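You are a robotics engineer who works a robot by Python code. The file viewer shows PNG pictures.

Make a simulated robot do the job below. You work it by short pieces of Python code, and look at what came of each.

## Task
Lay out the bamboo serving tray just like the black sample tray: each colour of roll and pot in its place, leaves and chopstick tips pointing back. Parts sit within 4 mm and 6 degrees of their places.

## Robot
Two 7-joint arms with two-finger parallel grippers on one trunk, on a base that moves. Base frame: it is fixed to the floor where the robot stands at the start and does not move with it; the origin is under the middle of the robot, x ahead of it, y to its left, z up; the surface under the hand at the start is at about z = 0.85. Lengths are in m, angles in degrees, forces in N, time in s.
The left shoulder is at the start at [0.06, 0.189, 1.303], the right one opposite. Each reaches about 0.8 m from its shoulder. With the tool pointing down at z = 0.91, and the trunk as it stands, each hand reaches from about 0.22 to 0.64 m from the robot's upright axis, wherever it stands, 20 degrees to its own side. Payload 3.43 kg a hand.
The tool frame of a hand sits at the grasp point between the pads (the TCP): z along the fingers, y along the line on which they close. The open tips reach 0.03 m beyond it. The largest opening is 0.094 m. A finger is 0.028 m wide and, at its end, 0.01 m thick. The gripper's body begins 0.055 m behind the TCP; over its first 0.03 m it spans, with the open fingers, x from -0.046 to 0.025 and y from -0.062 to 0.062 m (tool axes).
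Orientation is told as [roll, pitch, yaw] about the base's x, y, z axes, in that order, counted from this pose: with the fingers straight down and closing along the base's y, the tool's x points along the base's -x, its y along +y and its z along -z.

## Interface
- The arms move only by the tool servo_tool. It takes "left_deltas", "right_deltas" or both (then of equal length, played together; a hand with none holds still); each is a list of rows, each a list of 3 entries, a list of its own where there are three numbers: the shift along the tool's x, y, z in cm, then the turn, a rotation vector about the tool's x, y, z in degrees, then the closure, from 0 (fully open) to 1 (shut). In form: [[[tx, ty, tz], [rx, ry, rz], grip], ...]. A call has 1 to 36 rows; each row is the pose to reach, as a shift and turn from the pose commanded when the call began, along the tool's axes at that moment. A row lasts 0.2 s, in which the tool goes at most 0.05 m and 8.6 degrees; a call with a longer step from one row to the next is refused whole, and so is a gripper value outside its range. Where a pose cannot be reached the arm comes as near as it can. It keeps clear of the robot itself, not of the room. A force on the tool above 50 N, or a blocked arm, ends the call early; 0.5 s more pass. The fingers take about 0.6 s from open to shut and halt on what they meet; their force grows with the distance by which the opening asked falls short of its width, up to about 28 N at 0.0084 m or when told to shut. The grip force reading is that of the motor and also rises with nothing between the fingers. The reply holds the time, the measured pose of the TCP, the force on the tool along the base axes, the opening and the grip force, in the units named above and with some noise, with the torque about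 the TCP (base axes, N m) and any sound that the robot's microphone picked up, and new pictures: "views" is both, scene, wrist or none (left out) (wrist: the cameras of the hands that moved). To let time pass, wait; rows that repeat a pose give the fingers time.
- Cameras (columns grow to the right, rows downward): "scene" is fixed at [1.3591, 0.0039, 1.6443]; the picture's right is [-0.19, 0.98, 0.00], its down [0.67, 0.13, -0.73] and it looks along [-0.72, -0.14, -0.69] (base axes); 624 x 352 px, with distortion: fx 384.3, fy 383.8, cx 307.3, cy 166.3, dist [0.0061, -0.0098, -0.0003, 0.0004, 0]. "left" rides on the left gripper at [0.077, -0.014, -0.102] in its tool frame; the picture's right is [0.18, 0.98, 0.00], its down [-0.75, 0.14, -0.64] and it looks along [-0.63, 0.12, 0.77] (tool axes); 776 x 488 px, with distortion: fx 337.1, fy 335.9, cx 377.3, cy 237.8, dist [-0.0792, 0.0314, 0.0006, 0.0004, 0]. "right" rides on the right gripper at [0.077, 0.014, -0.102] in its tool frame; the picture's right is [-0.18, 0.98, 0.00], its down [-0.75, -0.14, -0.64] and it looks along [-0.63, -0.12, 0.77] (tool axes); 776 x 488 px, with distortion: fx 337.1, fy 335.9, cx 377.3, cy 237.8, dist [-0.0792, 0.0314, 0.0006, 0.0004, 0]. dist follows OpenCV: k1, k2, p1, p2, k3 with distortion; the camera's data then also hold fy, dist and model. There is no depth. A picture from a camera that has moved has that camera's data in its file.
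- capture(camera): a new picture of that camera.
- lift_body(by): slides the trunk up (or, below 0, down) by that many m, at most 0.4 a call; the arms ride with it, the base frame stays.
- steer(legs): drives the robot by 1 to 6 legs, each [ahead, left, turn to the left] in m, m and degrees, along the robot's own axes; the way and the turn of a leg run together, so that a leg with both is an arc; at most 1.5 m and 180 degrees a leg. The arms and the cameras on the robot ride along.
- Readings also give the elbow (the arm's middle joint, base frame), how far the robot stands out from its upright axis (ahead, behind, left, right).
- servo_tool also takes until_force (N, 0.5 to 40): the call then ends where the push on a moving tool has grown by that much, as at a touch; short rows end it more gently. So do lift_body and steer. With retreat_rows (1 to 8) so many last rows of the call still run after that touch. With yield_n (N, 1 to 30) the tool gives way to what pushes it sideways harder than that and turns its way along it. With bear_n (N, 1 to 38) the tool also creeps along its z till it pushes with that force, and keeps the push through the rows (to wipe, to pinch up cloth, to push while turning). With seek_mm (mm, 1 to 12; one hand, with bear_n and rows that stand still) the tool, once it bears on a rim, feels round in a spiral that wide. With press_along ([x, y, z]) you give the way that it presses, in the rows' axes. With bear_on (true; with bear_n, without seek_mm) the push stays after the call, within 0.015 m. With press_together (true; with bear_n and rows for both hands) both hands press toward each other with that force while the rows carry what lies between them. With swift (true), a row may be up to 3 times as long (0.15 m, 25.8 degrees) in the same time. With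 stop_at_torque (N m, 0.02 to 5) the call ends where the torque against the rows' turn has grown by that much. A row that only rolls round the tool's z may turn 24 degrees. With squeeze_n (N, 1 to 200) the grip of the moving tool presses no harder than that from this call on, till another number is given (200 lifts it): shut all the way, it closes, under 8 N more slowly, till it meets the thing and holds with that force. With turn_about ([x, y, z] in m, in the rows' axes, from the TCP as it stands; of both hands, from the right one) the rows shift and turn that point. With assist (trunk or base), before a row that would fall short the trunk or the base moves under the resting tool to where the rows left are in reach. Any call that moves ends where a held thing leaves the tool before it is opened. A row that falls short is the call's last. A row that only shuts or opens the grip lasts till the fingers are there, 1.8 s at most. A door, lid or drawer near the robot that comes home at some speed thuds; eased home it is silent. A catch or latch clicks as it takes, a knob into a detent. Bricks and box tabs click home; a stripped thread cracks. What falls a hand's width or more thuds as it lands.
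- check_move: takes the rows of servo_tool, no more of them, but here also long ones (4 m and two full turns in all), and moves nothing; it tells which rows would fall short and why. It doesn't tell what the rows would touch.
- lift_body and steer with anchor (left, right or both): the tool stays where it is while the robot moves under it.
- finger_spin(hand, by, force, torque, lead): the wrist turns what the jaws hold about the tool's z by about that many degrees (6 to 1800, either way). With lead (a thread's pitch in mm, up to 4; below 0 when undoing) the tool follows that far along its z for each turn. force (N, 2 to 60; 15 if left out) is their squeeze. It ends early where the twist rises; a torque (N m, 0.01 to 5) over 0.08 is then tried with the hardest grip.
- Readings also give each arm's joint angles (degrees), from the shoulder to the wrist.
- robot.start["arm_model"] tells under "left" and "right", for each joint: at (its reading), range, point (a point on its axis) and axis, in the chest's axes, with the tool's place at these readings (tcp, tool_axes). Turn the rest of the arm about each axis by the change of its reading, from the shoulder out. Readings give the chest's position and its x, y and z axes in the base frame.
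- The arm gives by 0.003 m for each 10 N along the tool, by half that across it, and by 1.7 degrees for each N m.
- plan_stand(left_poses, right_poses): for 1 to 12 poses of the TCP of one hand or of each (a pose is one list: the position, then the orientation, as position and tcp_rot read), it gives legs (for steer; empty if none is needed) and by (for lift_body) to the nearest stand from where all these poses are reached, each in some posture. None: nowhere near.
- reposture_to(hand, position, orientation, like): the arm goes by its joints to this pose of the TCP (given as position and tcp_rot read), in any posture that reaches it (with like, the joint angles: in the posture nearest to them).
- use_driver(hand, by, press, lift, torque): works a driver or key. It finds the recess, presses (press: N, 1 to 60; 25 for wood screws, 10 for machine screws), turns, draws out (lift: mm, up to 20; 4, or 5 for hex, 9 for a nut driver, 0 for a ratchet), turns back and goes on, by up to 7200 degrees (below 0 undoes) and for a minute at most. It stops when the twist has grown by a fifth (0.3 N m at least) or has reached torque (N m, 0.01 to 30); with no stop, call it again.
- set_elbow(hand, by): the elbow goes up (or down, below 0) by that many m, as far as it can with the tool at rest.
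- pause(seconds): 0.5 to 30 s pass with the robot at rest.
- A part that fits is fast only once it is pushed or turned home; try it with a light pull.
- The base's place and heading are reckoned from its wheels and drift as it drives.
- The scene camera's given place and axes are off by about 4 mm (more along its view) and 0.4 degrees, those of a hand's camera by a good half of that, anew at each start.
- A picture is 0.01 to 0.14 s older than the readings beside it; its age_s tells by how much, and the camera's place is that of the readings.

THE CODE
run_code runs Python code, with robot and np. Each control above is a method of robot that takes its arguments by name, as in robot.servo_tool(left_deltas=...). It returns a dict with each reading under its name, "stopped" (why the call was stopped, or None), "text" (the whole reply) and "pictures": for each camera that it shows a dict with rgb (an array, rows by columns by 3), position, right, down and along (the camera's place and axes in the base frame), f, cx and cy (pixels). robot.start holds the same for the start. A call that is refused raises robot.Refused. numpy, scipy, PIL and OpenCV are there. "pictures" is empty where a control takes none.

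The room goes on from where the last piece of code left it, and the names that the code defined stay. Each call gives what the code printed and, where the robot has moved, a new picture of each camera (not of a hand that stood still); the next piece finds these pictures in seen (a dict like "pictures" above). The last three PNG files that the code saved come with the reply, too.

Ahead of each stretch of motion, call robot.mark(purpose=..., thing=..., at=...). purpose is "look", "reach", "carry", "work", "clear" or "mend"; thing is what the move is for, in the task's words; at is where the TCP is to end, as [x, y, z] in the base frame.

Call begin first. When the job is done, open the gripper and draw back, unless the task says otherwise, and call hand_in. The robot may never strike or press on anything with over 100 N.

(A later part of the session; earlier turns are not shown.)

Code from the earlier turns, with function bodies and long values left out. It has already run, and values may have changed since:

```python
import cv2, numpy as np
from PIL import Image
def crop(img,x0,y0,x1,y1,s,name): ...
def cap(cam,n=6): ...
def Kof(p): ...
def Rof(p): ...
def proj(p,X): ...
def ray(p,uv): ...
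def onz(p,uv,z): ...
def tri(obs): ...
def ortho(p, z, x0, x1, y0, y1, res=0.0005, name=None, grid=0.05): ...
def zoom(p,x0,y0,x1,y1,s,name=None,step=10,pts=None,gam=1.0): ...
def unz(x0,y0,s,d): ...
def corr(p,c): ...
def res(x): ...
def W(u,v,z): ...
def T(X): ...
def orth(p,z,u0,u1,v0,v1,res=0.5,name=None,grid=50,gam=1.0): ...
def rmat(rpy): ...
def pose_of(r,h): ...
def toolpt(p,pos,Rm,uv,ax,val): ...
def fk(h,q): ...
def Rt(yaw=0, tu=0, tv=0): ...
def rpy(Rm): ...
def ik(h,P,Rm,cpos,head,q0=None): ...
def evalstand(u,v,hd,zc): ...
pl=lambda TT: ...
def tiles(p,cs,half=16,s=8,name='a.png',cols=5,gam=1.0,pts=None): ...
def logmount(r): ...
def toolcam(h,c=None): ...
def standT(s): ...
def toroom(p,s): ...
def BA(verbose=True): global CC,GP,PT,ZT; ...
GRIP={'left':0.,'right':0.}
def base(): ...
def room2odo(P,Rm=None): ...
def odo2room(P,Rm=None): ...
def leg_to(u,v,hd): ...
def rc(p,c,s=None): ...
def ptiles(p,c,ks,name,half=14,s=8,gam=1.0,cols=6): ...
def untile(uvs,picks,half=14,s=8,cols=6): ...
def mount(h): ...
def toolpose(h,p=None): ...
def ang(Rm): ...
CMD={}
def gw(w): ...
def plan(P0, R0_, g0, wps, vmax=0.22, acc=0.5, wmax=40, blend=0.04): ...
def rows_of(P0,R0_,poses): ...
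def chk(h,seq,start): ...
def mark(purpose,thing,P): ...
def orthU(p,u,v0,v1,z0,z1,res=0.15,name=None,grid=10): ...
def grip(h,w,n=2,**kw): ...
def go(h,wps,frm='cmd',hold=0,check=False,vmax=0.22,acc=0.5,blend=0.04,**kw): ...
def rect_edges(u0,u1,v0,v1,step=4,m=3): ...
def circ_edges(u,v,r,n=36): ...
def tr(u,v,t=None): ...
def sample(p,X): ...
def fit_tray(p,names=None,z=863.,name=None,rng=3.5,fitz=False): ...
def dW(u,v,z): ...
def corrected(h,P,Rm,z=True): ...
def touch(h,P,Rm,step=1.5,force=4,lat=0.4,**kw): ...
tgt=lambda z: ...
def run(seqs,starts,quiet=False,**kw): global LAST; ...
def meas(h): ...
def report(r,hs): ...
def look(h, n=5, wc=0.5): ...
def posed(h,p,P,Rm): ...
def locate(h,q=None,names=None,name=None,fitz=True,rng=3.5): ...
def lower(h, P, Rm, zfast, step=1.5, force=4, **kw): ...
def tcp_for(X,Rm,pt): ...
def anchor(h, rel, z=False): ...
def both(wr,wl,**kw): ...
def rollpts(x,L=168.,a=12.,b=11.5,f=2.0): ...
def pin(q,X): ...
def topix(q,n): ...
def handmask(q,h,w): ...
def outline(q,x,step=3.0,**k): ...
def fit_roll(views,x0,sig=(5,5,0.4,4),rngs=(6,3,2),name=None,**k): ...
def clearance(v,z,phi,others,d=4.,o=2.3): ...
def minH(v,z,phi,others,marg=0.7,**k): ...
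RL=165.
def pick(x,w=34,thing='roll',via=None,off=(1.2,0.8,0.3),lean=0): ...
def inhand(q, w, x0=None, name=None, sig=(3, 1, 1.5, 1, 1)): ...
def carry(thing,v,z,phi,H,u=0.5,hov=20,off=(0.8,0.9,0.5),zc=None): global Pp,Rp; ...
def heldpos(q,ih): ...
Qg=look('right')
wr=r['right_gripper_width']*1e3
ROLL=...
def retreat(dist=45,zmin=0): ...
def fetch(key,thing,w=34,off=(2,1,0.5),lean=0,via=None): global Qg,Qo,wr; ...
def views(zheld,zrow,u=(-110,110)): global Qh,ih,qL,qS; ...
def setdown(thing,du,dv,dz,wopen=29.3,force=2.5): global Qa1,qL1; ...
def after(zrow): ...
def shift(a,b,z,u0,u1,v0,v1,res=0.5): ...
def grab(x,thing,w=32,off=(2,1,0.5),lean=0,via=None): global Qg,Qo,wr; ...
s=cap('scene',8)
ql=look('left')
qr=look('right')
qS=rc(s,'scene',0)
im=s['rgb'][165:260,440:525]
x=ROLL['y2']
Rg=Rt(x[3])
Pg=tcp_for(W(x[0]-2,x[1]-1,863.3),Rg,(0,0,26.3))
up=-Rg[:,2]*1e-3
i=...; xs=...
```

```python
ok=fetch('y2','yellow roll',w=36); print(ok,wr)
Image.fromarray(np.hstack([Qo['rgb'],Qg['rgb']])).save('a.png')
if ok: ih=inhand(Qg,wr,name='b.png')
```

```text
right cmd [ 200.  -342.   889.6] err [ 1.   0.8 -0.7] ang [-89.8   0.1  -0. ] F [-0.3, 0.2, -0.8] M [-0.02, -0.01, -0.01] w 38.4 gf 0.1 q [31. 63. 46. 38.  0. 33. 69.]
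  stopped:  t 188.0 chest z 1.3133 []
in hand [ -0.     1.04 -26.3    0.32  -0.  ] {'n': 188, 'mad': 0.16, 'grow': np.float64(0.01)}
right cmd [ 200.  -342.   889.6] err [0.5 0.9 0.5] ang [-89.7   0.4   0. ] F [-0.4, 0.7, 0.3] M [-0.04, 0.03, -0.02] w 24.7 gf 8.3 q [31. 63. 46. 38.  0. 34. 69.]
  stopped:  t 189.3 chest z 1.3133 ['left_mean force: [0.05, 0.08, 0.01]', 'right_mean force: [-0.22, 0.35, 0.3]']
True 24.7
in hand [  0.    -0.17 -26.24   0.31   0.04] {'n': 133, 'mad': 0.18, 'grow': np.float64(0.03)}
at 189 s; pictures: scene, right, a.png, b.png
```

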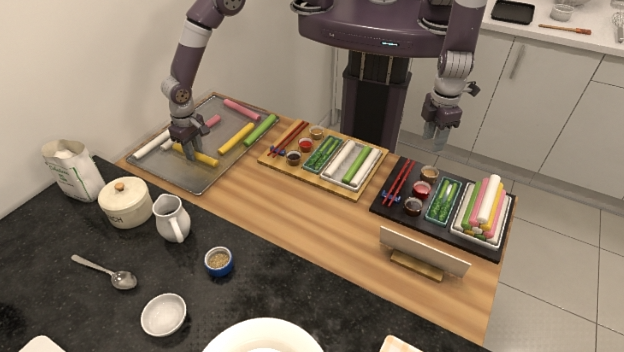

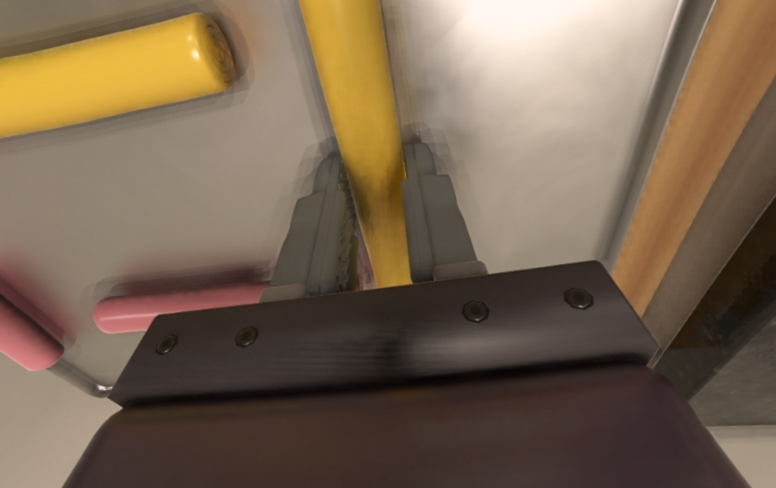

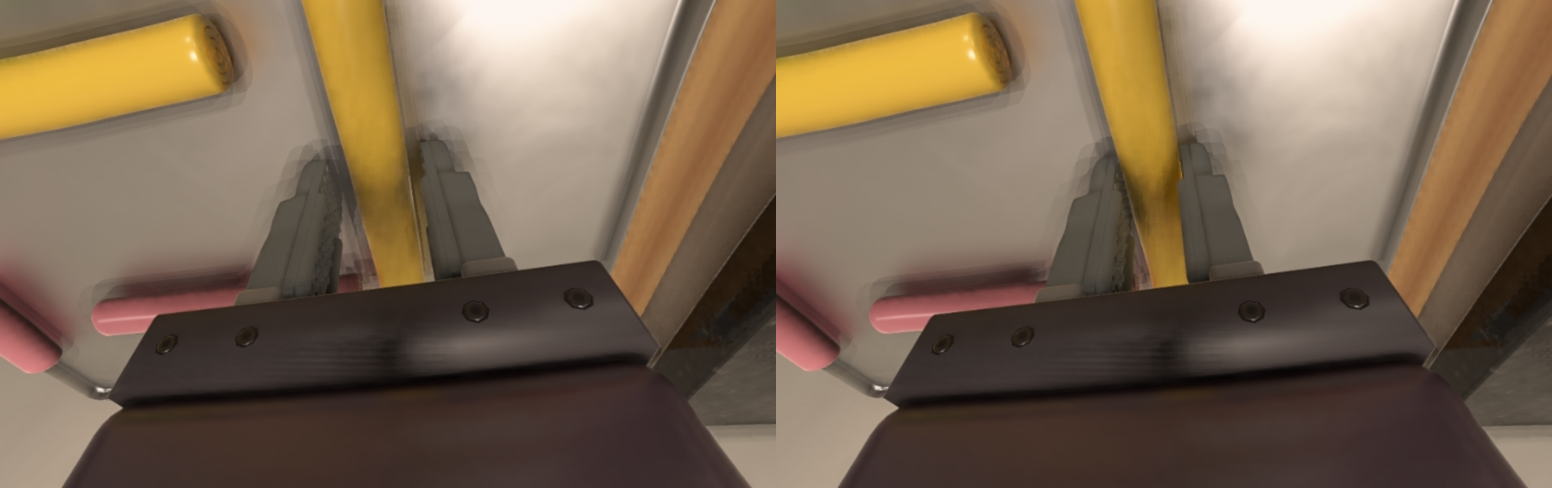

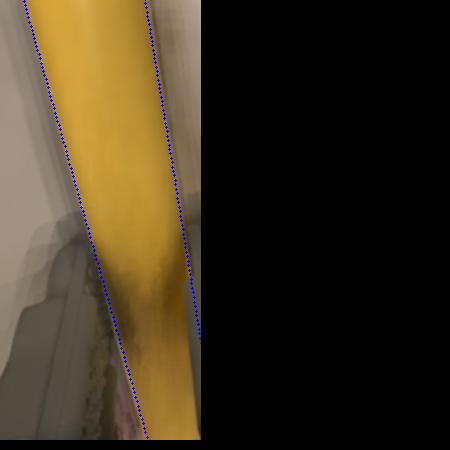

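```python
qS=rc(cap('scene',10),'scene',0); qL=look('left',6)
Image.fromarray(np.hstack([orth(qS,880,-110,110,20,170,0.25,grid=10),orth(qL,876,-110,110,20,170,0.25,grid=10)])).save('a.png')
orthU(qS,83,30,165,850,910,res=0.15,name='c.png')
m=handmask(Qg,'right',wr)
for k in ['y1','p1']:
    xs,i,_=fit_roll([(Qg,m)],ROLL[k],sig=(5,5,.05,2),L=RL); print(k,ROLL[k],xs.round(1),i)
```

```text
y1 (74, -280.4, 864, 0.7) [  73.  -279.3  864.    -0. ] {'n': 226, 'mad': 0.47, 'grow': np.float64(-0.07)}
p1 (96, -408.2, 864, -1.8) [  96.  -408.2  864.    -1.8] {'n': 84, 'mad': 0.75, 'grow': np.float64(0.0)}
at 189 s; pictures: a.png, c.png
```

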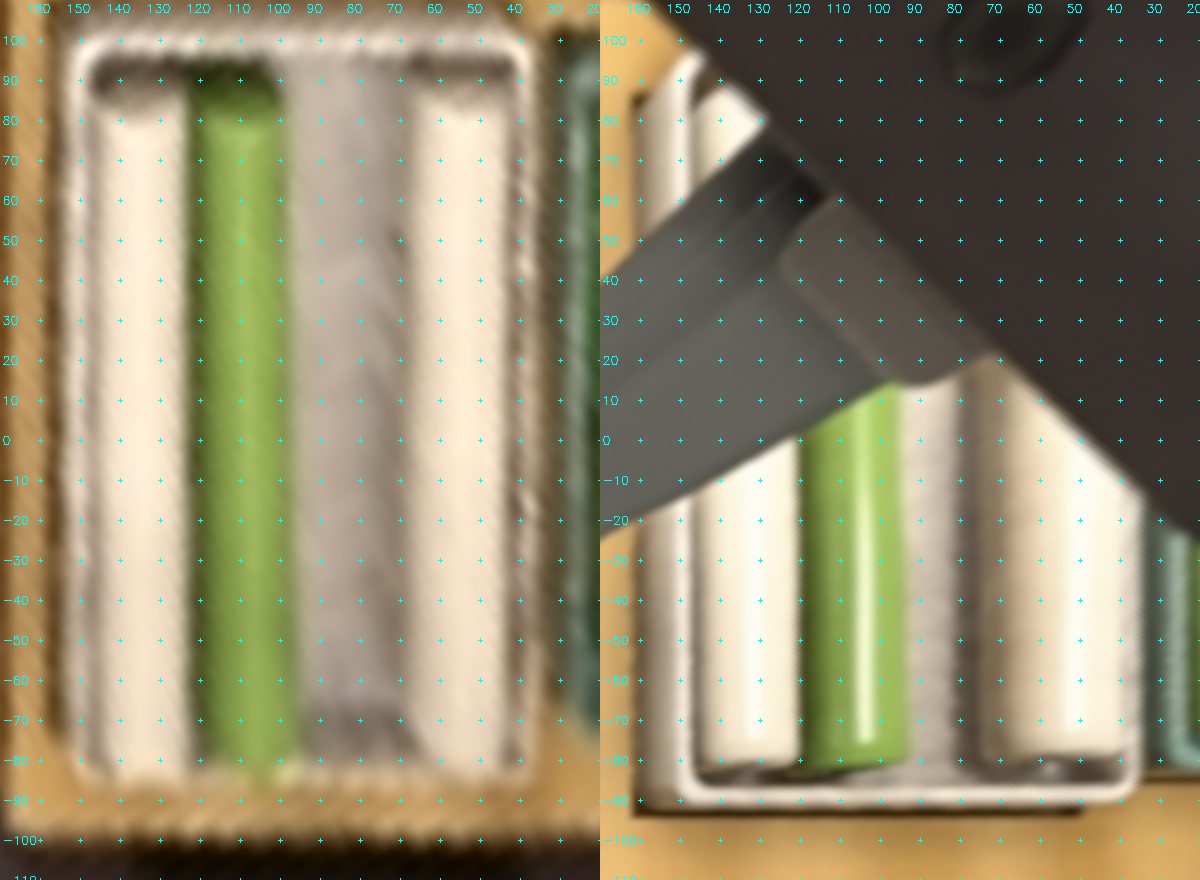

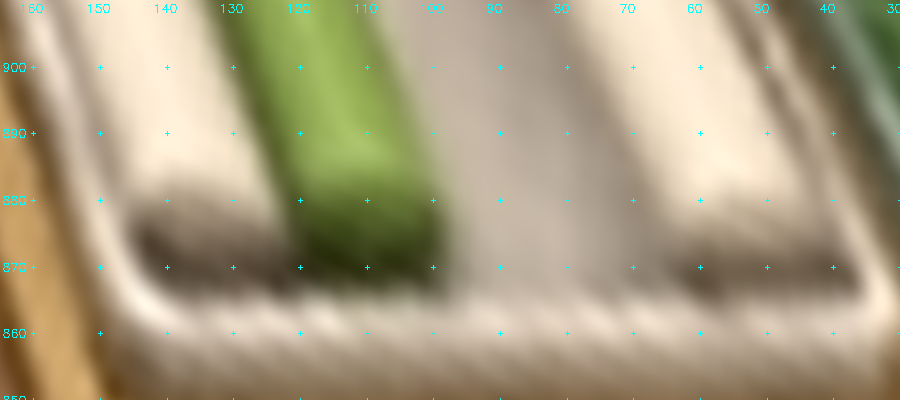

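```python
r=carry('yellow roll',80.3,874.5,0,16,hov=16)
views(874.5+16+16,876)
```

```text
right cmd [ -0.3  79.4 932.3] err [0.7 1.6 0.8] ang [ 0.3 -0.  -0.3] F [0.0, -0.5, -0.5] M [-0.02, 0.03, 0.02] w 24.6 gf 8.3 q [-38.  32.  67.  66.  -0.  16.  49.]
  stopped:  t 193.6 chest z 1.3122 []
in hand [ -0.02   0.47 -26.33   1.07  -0.01] {'n': 133, 'mad': 0.41, 'grow': np.float64(0.06)}
held roll at [  0.   80.6 906.4] yaw 1.21 rise 0.03
at 194 s; pictures: scene, right, a.png, b.png, c.png
```

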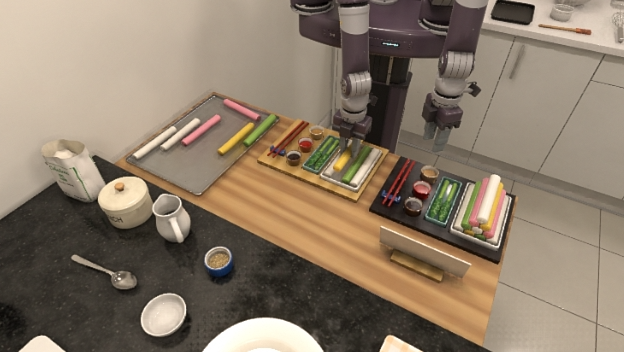

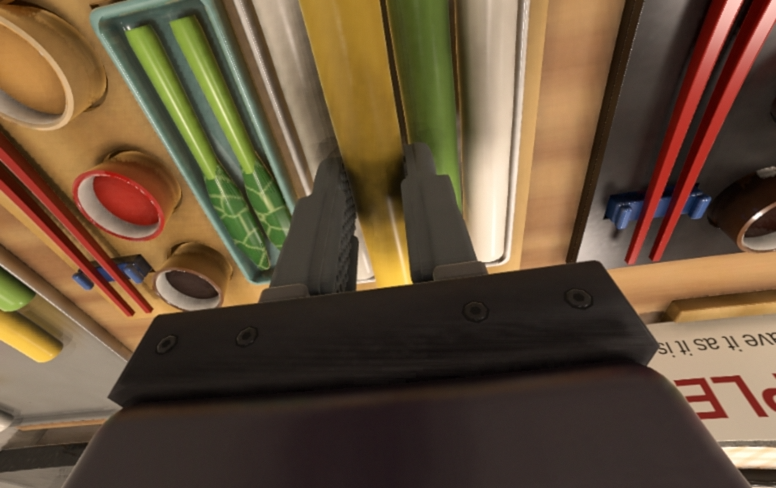

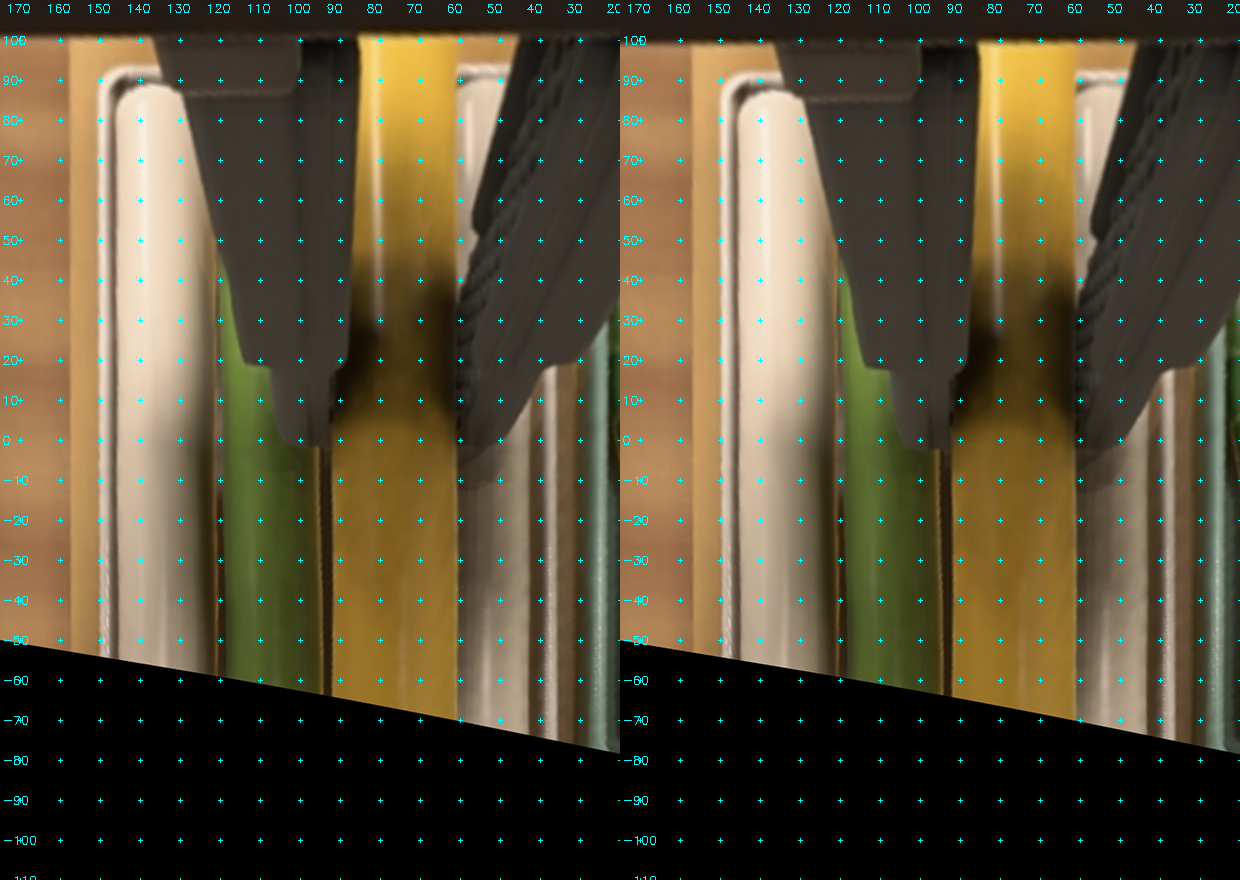

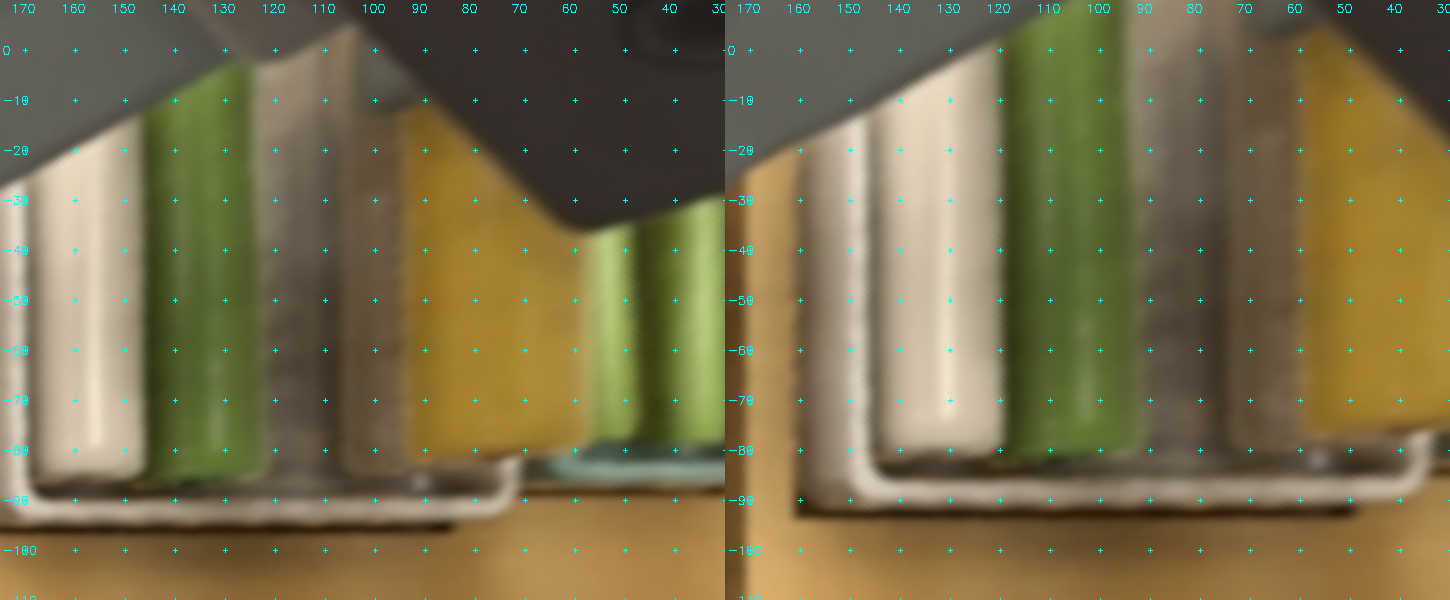

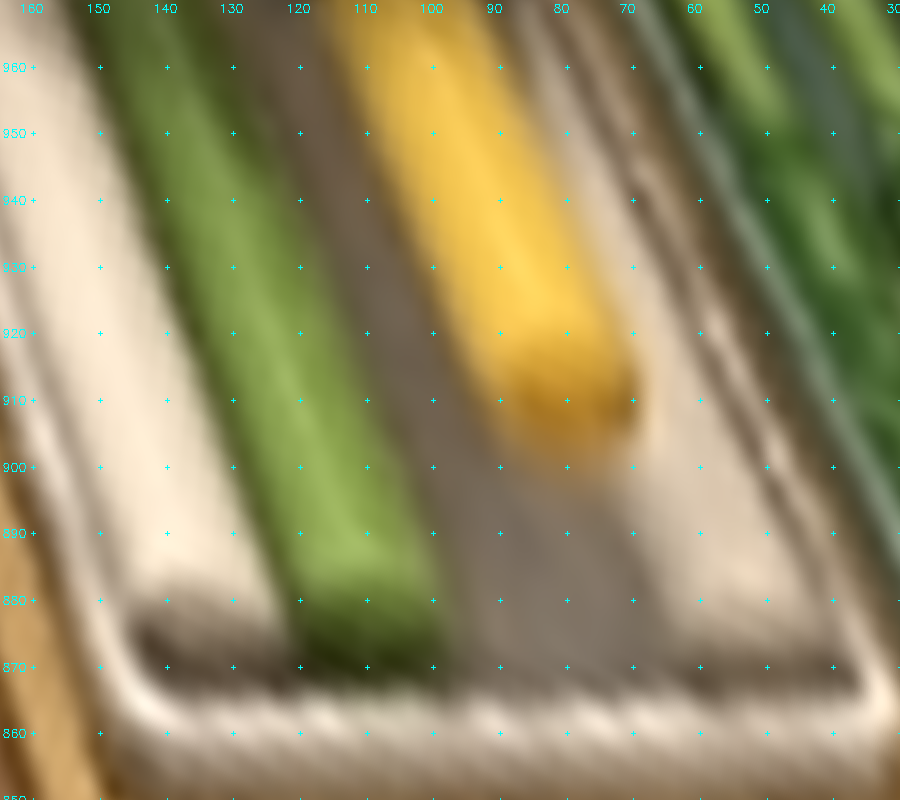

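```python
setdown('yellow roll',0.7,-0.2,-16.5,wopen=29.5,force=2.5)
after(876)
```

```text
right cmd [  0.4  79.2 915.8] err [ 0.9  0.2 -0.5] ang [ 0.1  0.  -0.3] F [-0.2, -0.8, -0.4] M [0.01, 0.0, 0.03] w 24.6 gf 8.1 q [-38.  35.  67.  63.  -1.  15.  49.]
  stopped:  t 194.9 chest z 1.3122 []
right cmd [  0.4  79.2 915.8] err [ 1.   0.7 -0.3] ang [ 0.1  0.1 -0.3] F [-0.4, 0.1, -0.2] M [0.01, -0.01, 0.01] w 29.6 gf 0.1 q [-38.  36.  66.  63.  -1.  15.  49.]
  stopped:  t 195.7 chest z 1.3122 ['left_mean force: [-0.01, -0.08, 0.05]', 'right_mean force: [-0.11, 0.37, 0.04]']
at 196 s; pictures: scene, right, a.png, c.png
```

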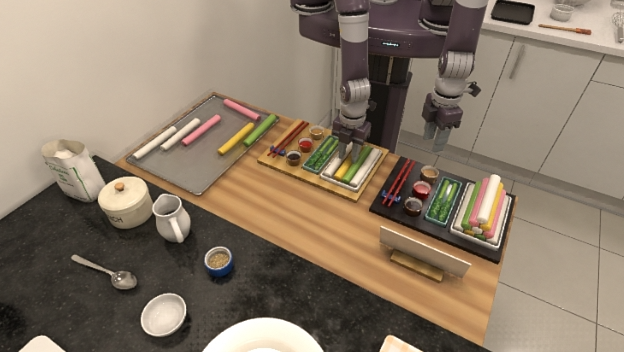

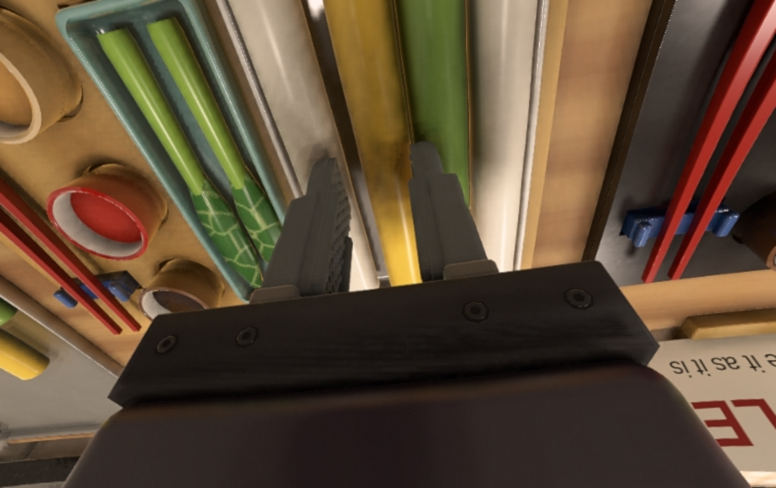

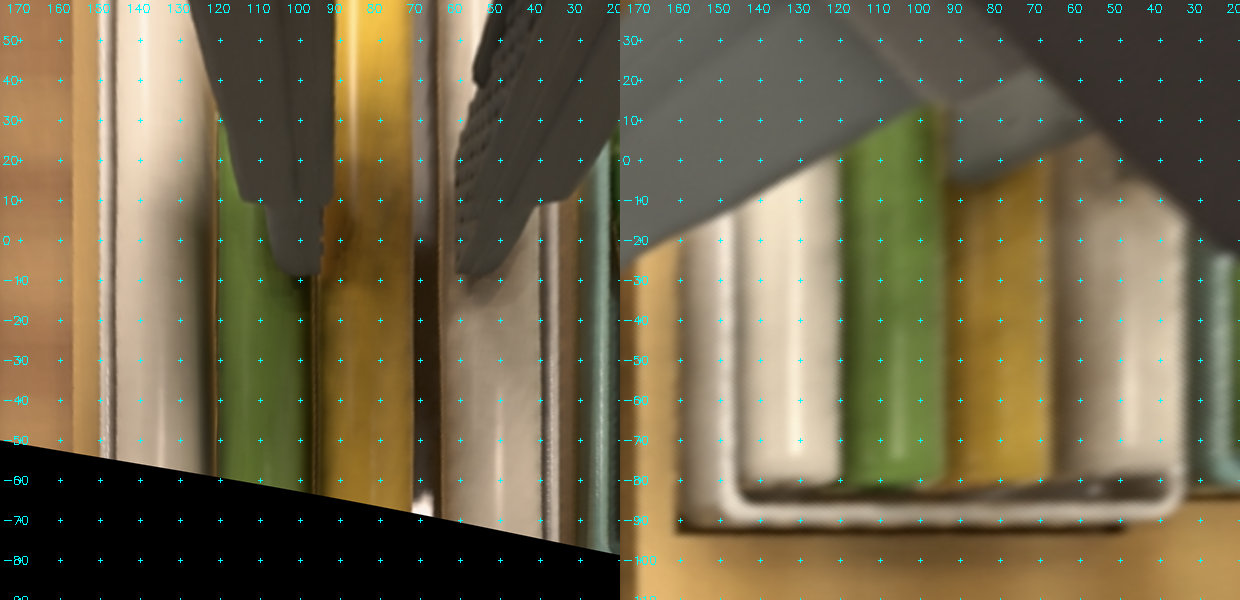

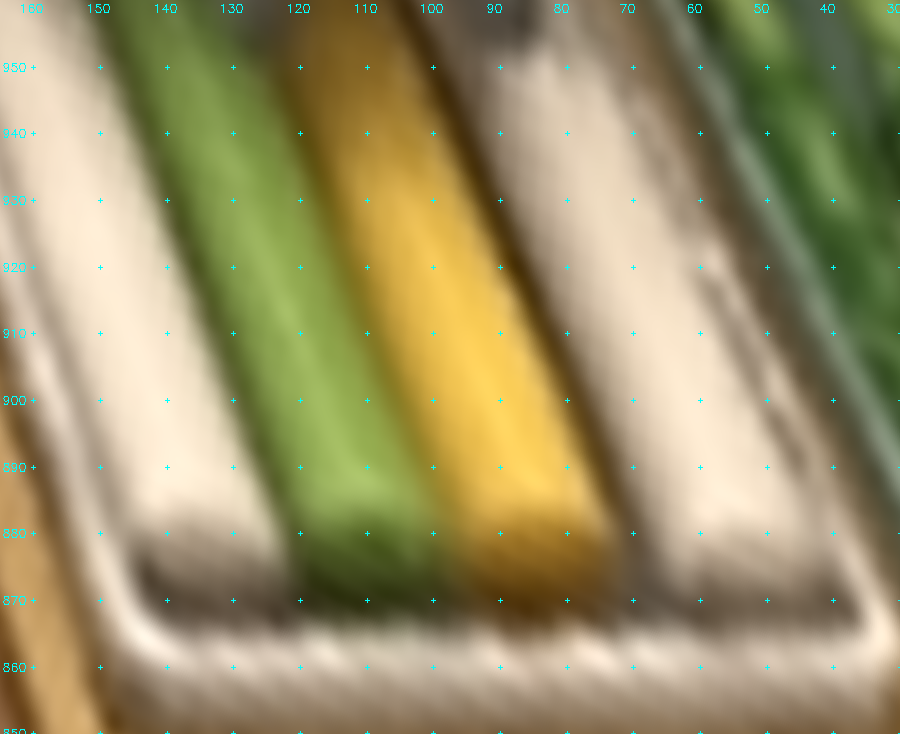

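```python
Qa=look('right',8)
im=orth(Qa,875,-70,60,25,160,0.12,grid=10,gam=0.7); Image.fromarray(im).save('a.png')
Image.fromarray(cv2.resize(Qa['rgb'][0:300,200:580],None,fx=3.2,fy=3.2,interpolation=cv2.INTER_CUBIC)).save('b.png')
print(T(Qa['position']))
# profiles across the dish
import matplotlib
```

```text
[ -73.62857402   93.03331123 1016.18450503]
Traceback (most recent call last):
  File "code81", line 6, in <module>
    import matplotlib
ModuleNotFoundError: No module named 'matplotlib'
at 196 s; pictures: a.png, b.png
```

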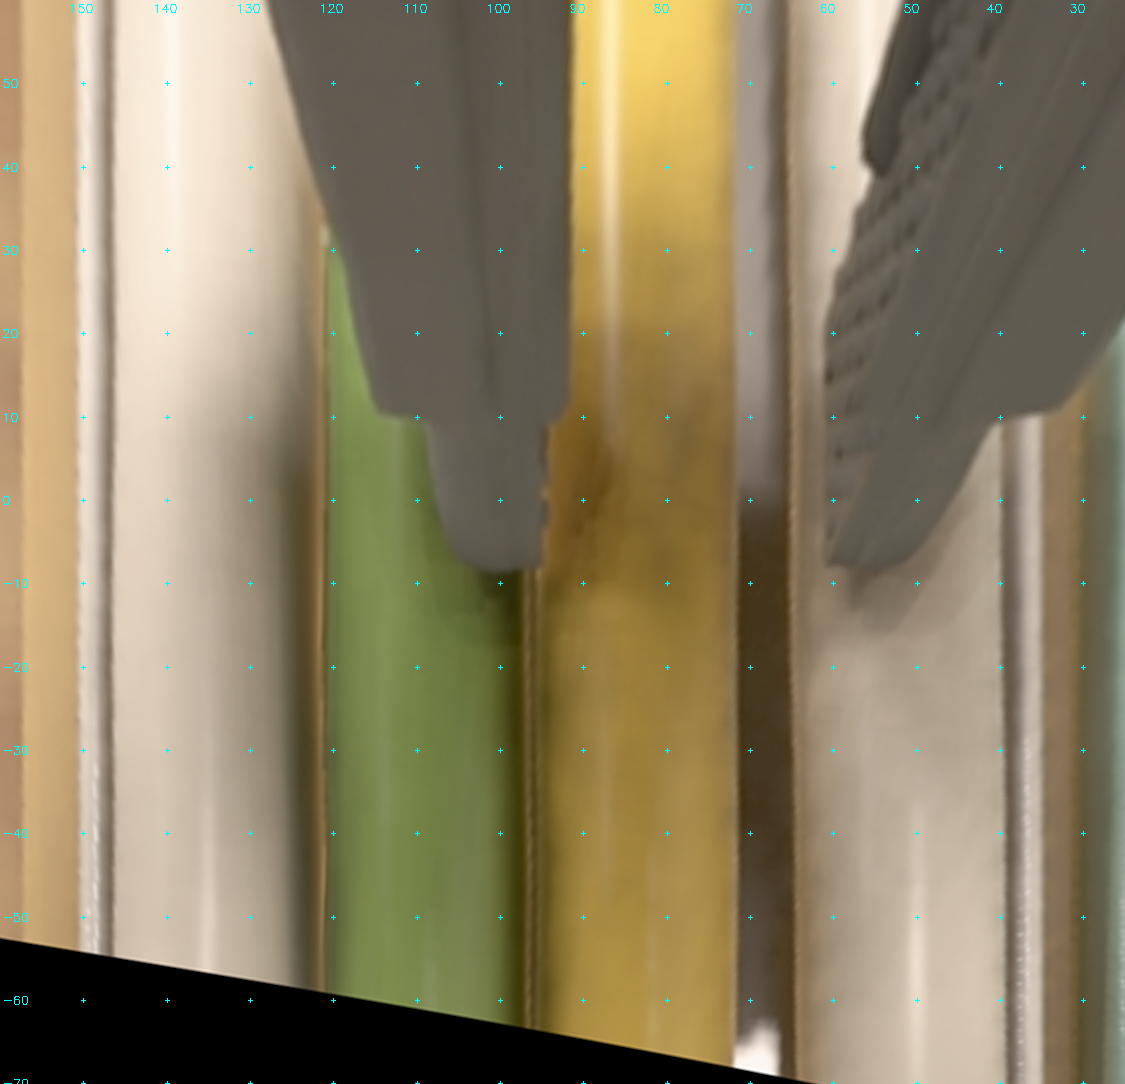

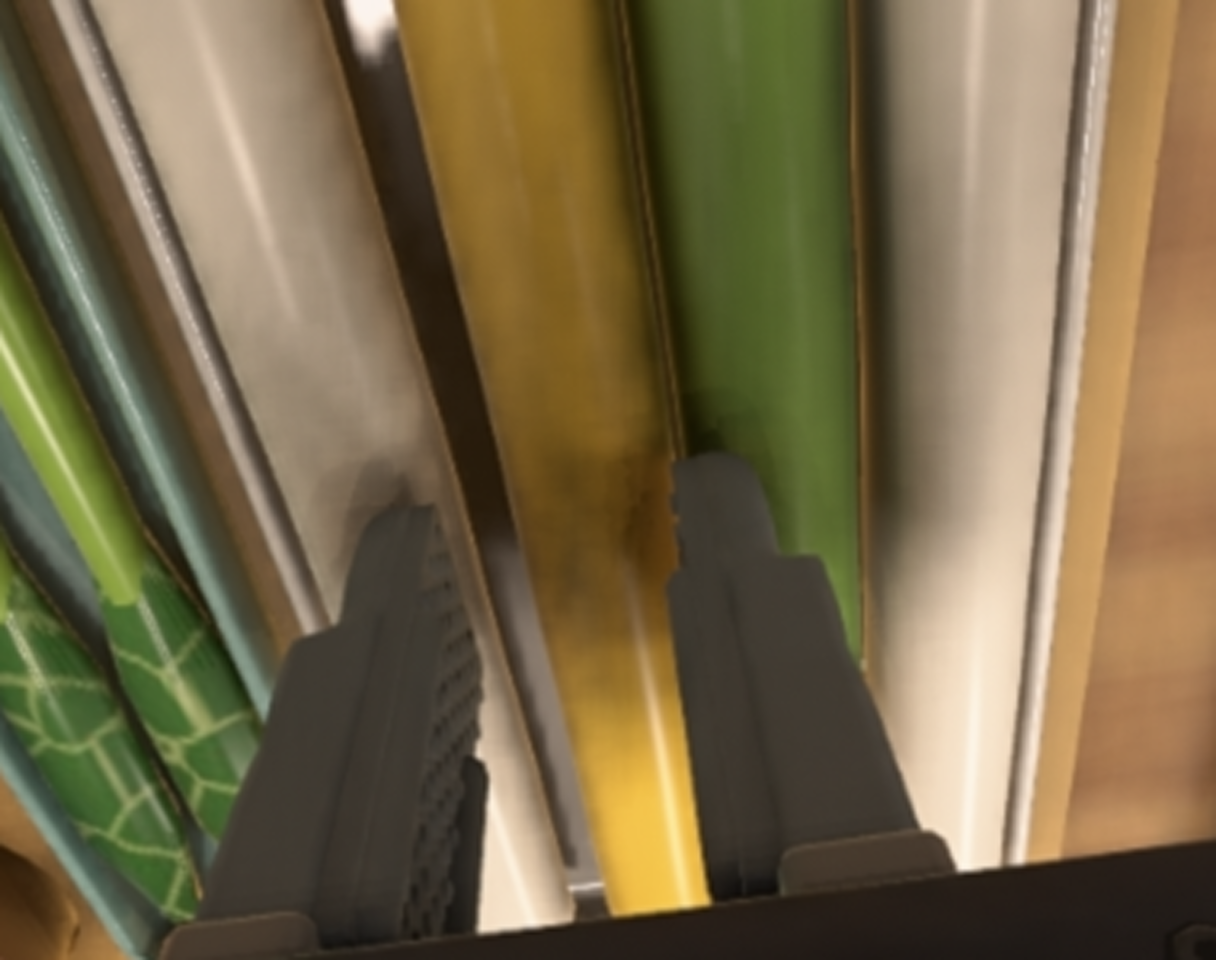

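```python
P,Rm=CMD['right']; mark('clear','yellow roll',P+dW(0,0,14))
r=go('right',[(P+dW(0,0,14),Rm,GRIP['right'],0.05)])
Qb=look('right',8)
im=orth(Qb,875,-70,60,25,160,0.12,grid=10,gam=0.7); Image.fromarray(im).save('a.png'); print(T(Qb['position']))
```

```text
right cmd [  0.4  79.2 929.8] err [1.8 0.2 0.7] ang [ 0.2 -0.  -0.3] F [-0.4, 0.1, 0.2] M [0.04, -0.01, -0.02] w 29.6 gf 0.0 q [-38.  32.  66.  65.  -1.  16.  48.]
  stopped:  t 196.5 chest z 1.3122 []
[ -73.38946879   92.62565774 1030.57541893]
at 197 s; pictures: scene, right, a.png
```

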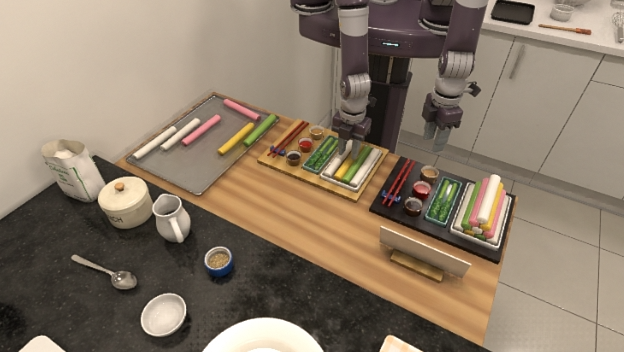

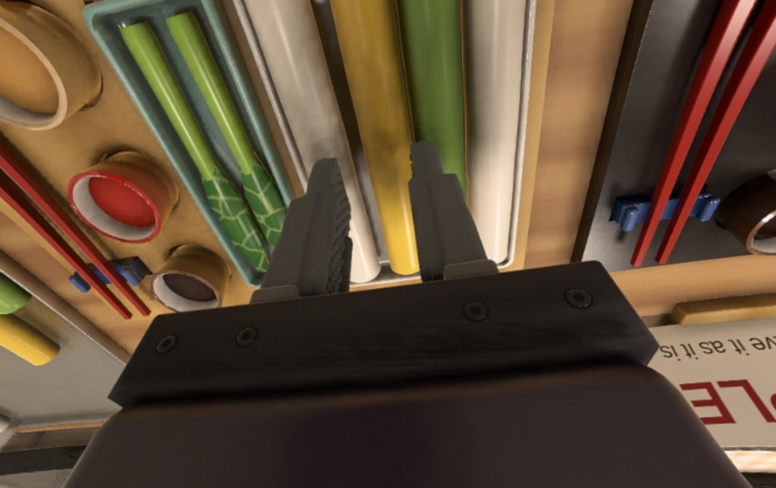

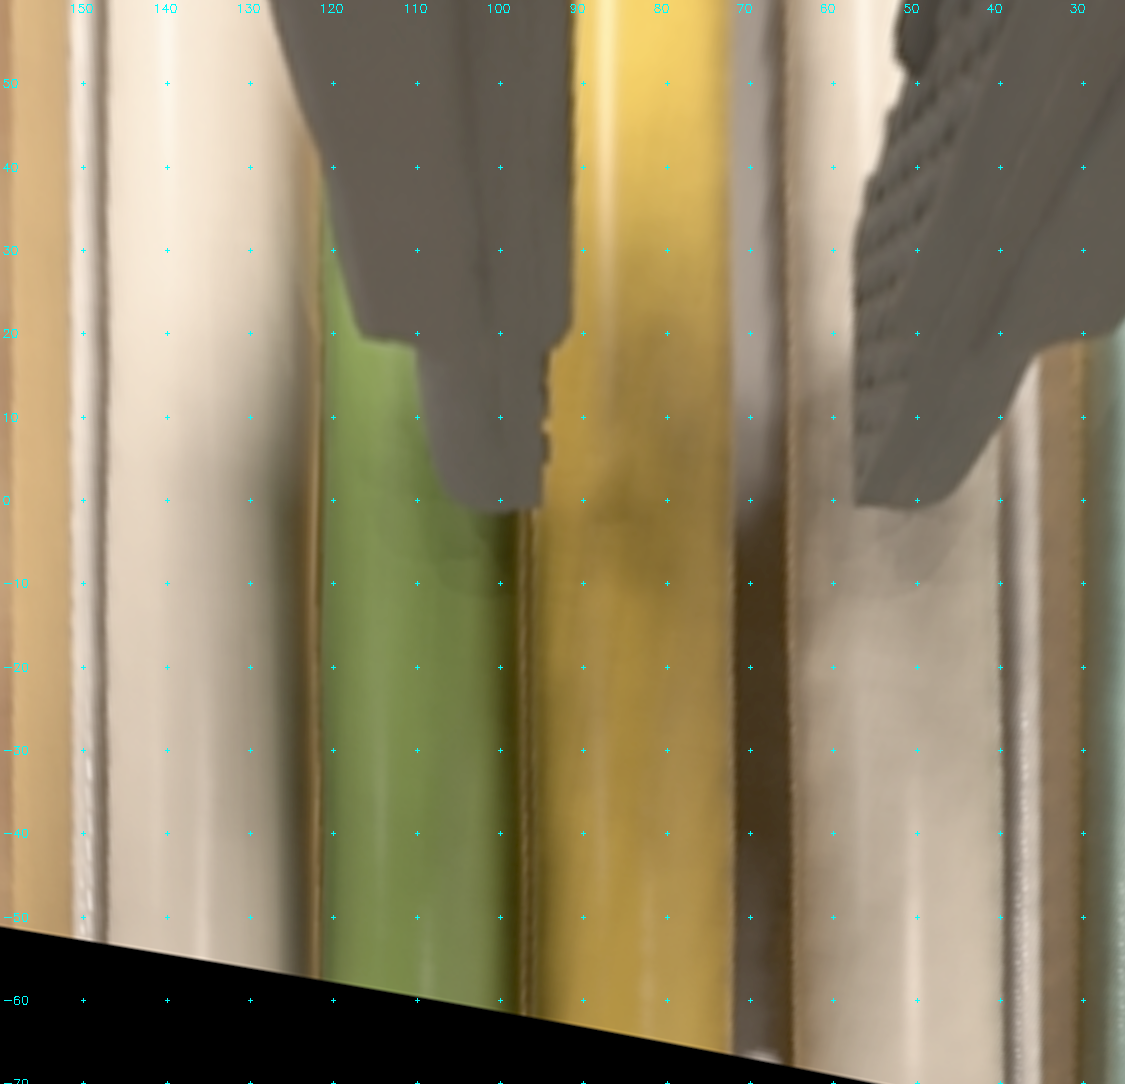

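```python
Rn=Rt(0,tu=2); Pn=W(0.4,78.5,920.5); mark('mend','bottom row of rolls',W(0.4,78.5,912))
g0=GRIP['right']; st=CMD['right']
seq=plan(*st,gw(77),[(Pn,Rn,gw(77),0.03)],vmax=0.05,acc=0.3,blend=0.01); seq+=[seq[-1]]
r=run({'right':seq},{'right':st})
Qc=look('right',8); print(T(Qc['position']))
Image.fromarray(np.hstack([orth(Qc,875,-60,20,15,160,0.2,grid=10,gam=0.7),orth(Qc,891,-60,20,15,160,0.2,grid=10,gam=0.7)])).save('a.png')
```

```text
right cmd [  0.4  78.5 920.5] err [ 0.9  1.2 -1.1] ang [ 0.2 -0.1  1.9] F [0.0, 1.5, 0.5] M [0.04, 0.0, 0.01] w 77.3 gf 0.0 q [-38.  34.  68.  64.   6.  13.  42.]
  stopped:  t 197.6 chest z 1.3122 []
[ -73.93019643   88.81075814 1020.73479387]
at 198 s; pictures: scene, right, a.png
```

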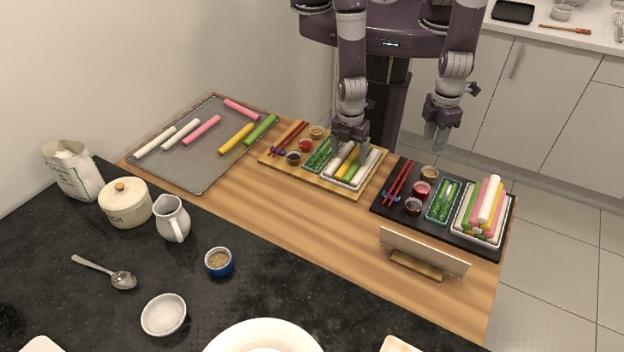

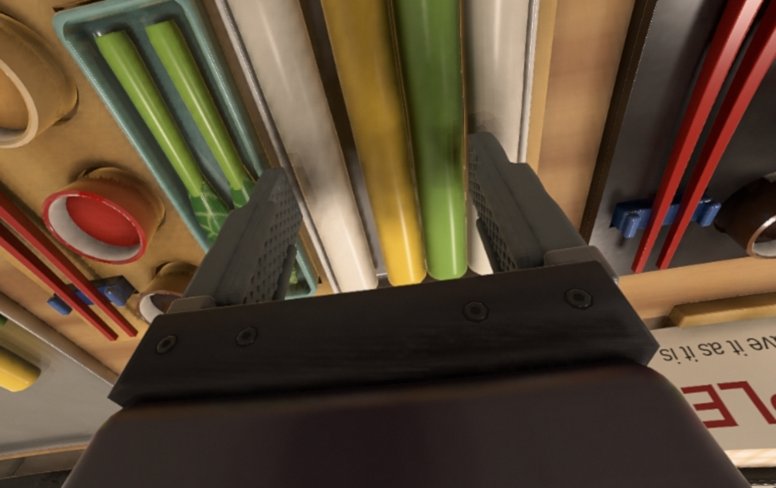

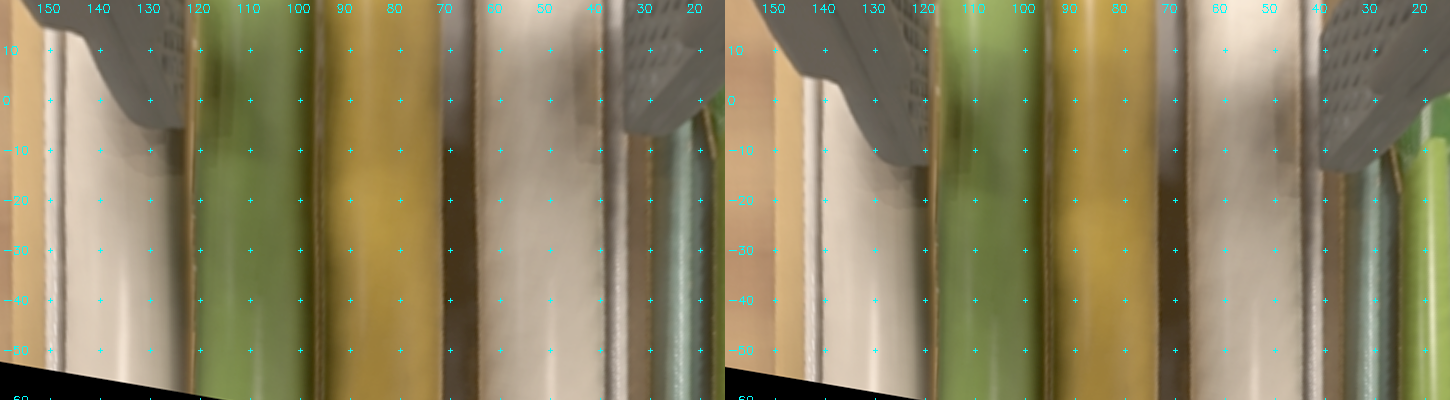

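```python
r=lower('right',W(0.4,77.8,910.5),Rn,916.5,step=1.0,force=1.5)
Qc=look('right',8)
Image.fromarray(np.hstack([orth(Qc,875,-60,20,15,160,0.2,grid=10,gam=0.7),orth(Qc,882,-60,20,15,160,0.2,grid=10,gam=0.7)])).save('a.png')
```

```text
right cmd [  0.4  77.8 911.5] err [ 0.6  0.8 -0. ] ang [ 0.2 -0.1  1.9] F [-0.1, -0.3, 0.5] M [-0.01, -0.02, 0.03] w 77.3 gf 0.0 q [-37.  35.  68.  64.   6.  12.  41.]
  stopped: stopped in row 7 (right hand): the force on the tool changed by as much as was asked; the  t 199.7 chest z 1.3122 []
at 200 s; pictures: scene, right, a.png
```

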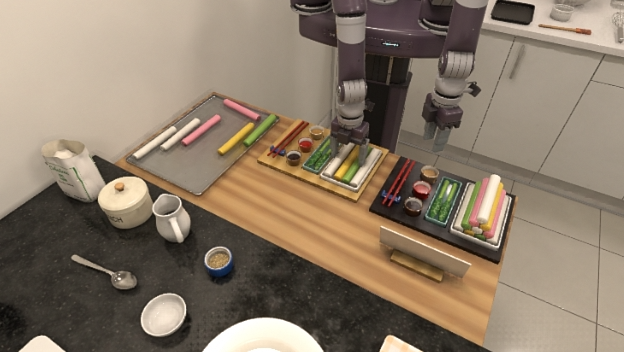

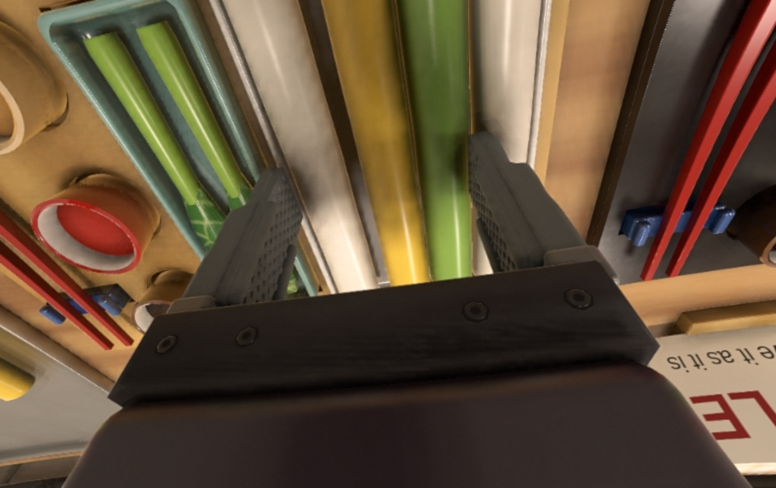

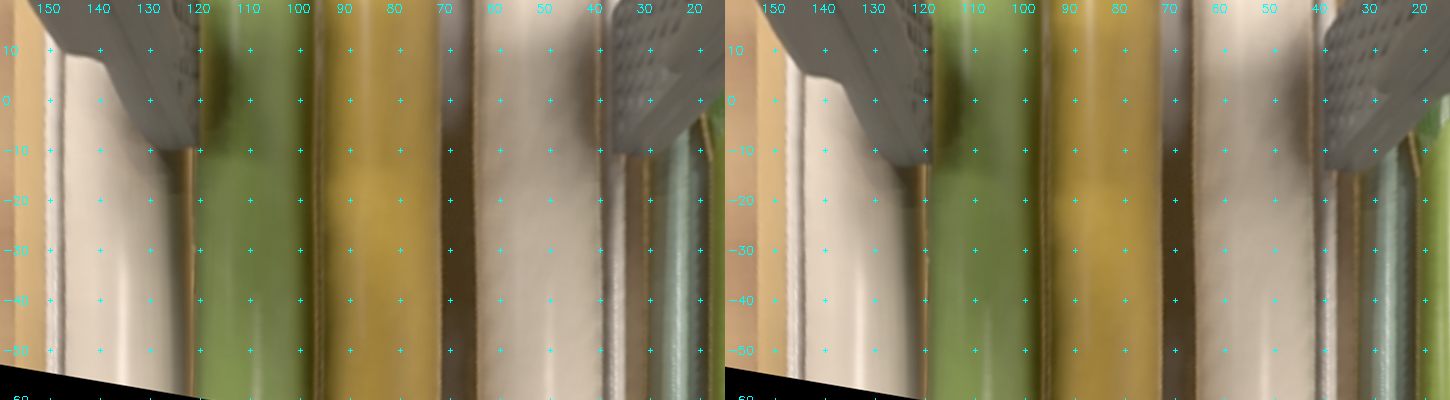

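```python
r=grip('right',70.5,n=2,squeeze_n=4)
Qd=look('right',8)
Image.fromarray(np.vstack([orth(Qc,875,-60,20,15,160,0.125,grid=10,gam=0.7),orth(Qd,875,-60,20,15,160,0.125,grid=10,gam=0.7)])).save('a.png')
```

```text
right cmd [  0.4  77.8 911.5] err [1.3 0.6 0.6] ang [0.2 0.1 1.8] F [-0.2, -0.2, -0.3] M [0.03, 0.01, -0.01] w 70.7 gf 0.4 q [-37.  35.  68.  63.   6.  12.  41.]
  stopped:  t 201.0 chest z 1.3122 ['left_mean force: [0.17, 0.0, -0.15]', 'right_mean force: [-0.34, -0.27, 0.85]']
at 201 s; pictures: scene, right, a.png
```

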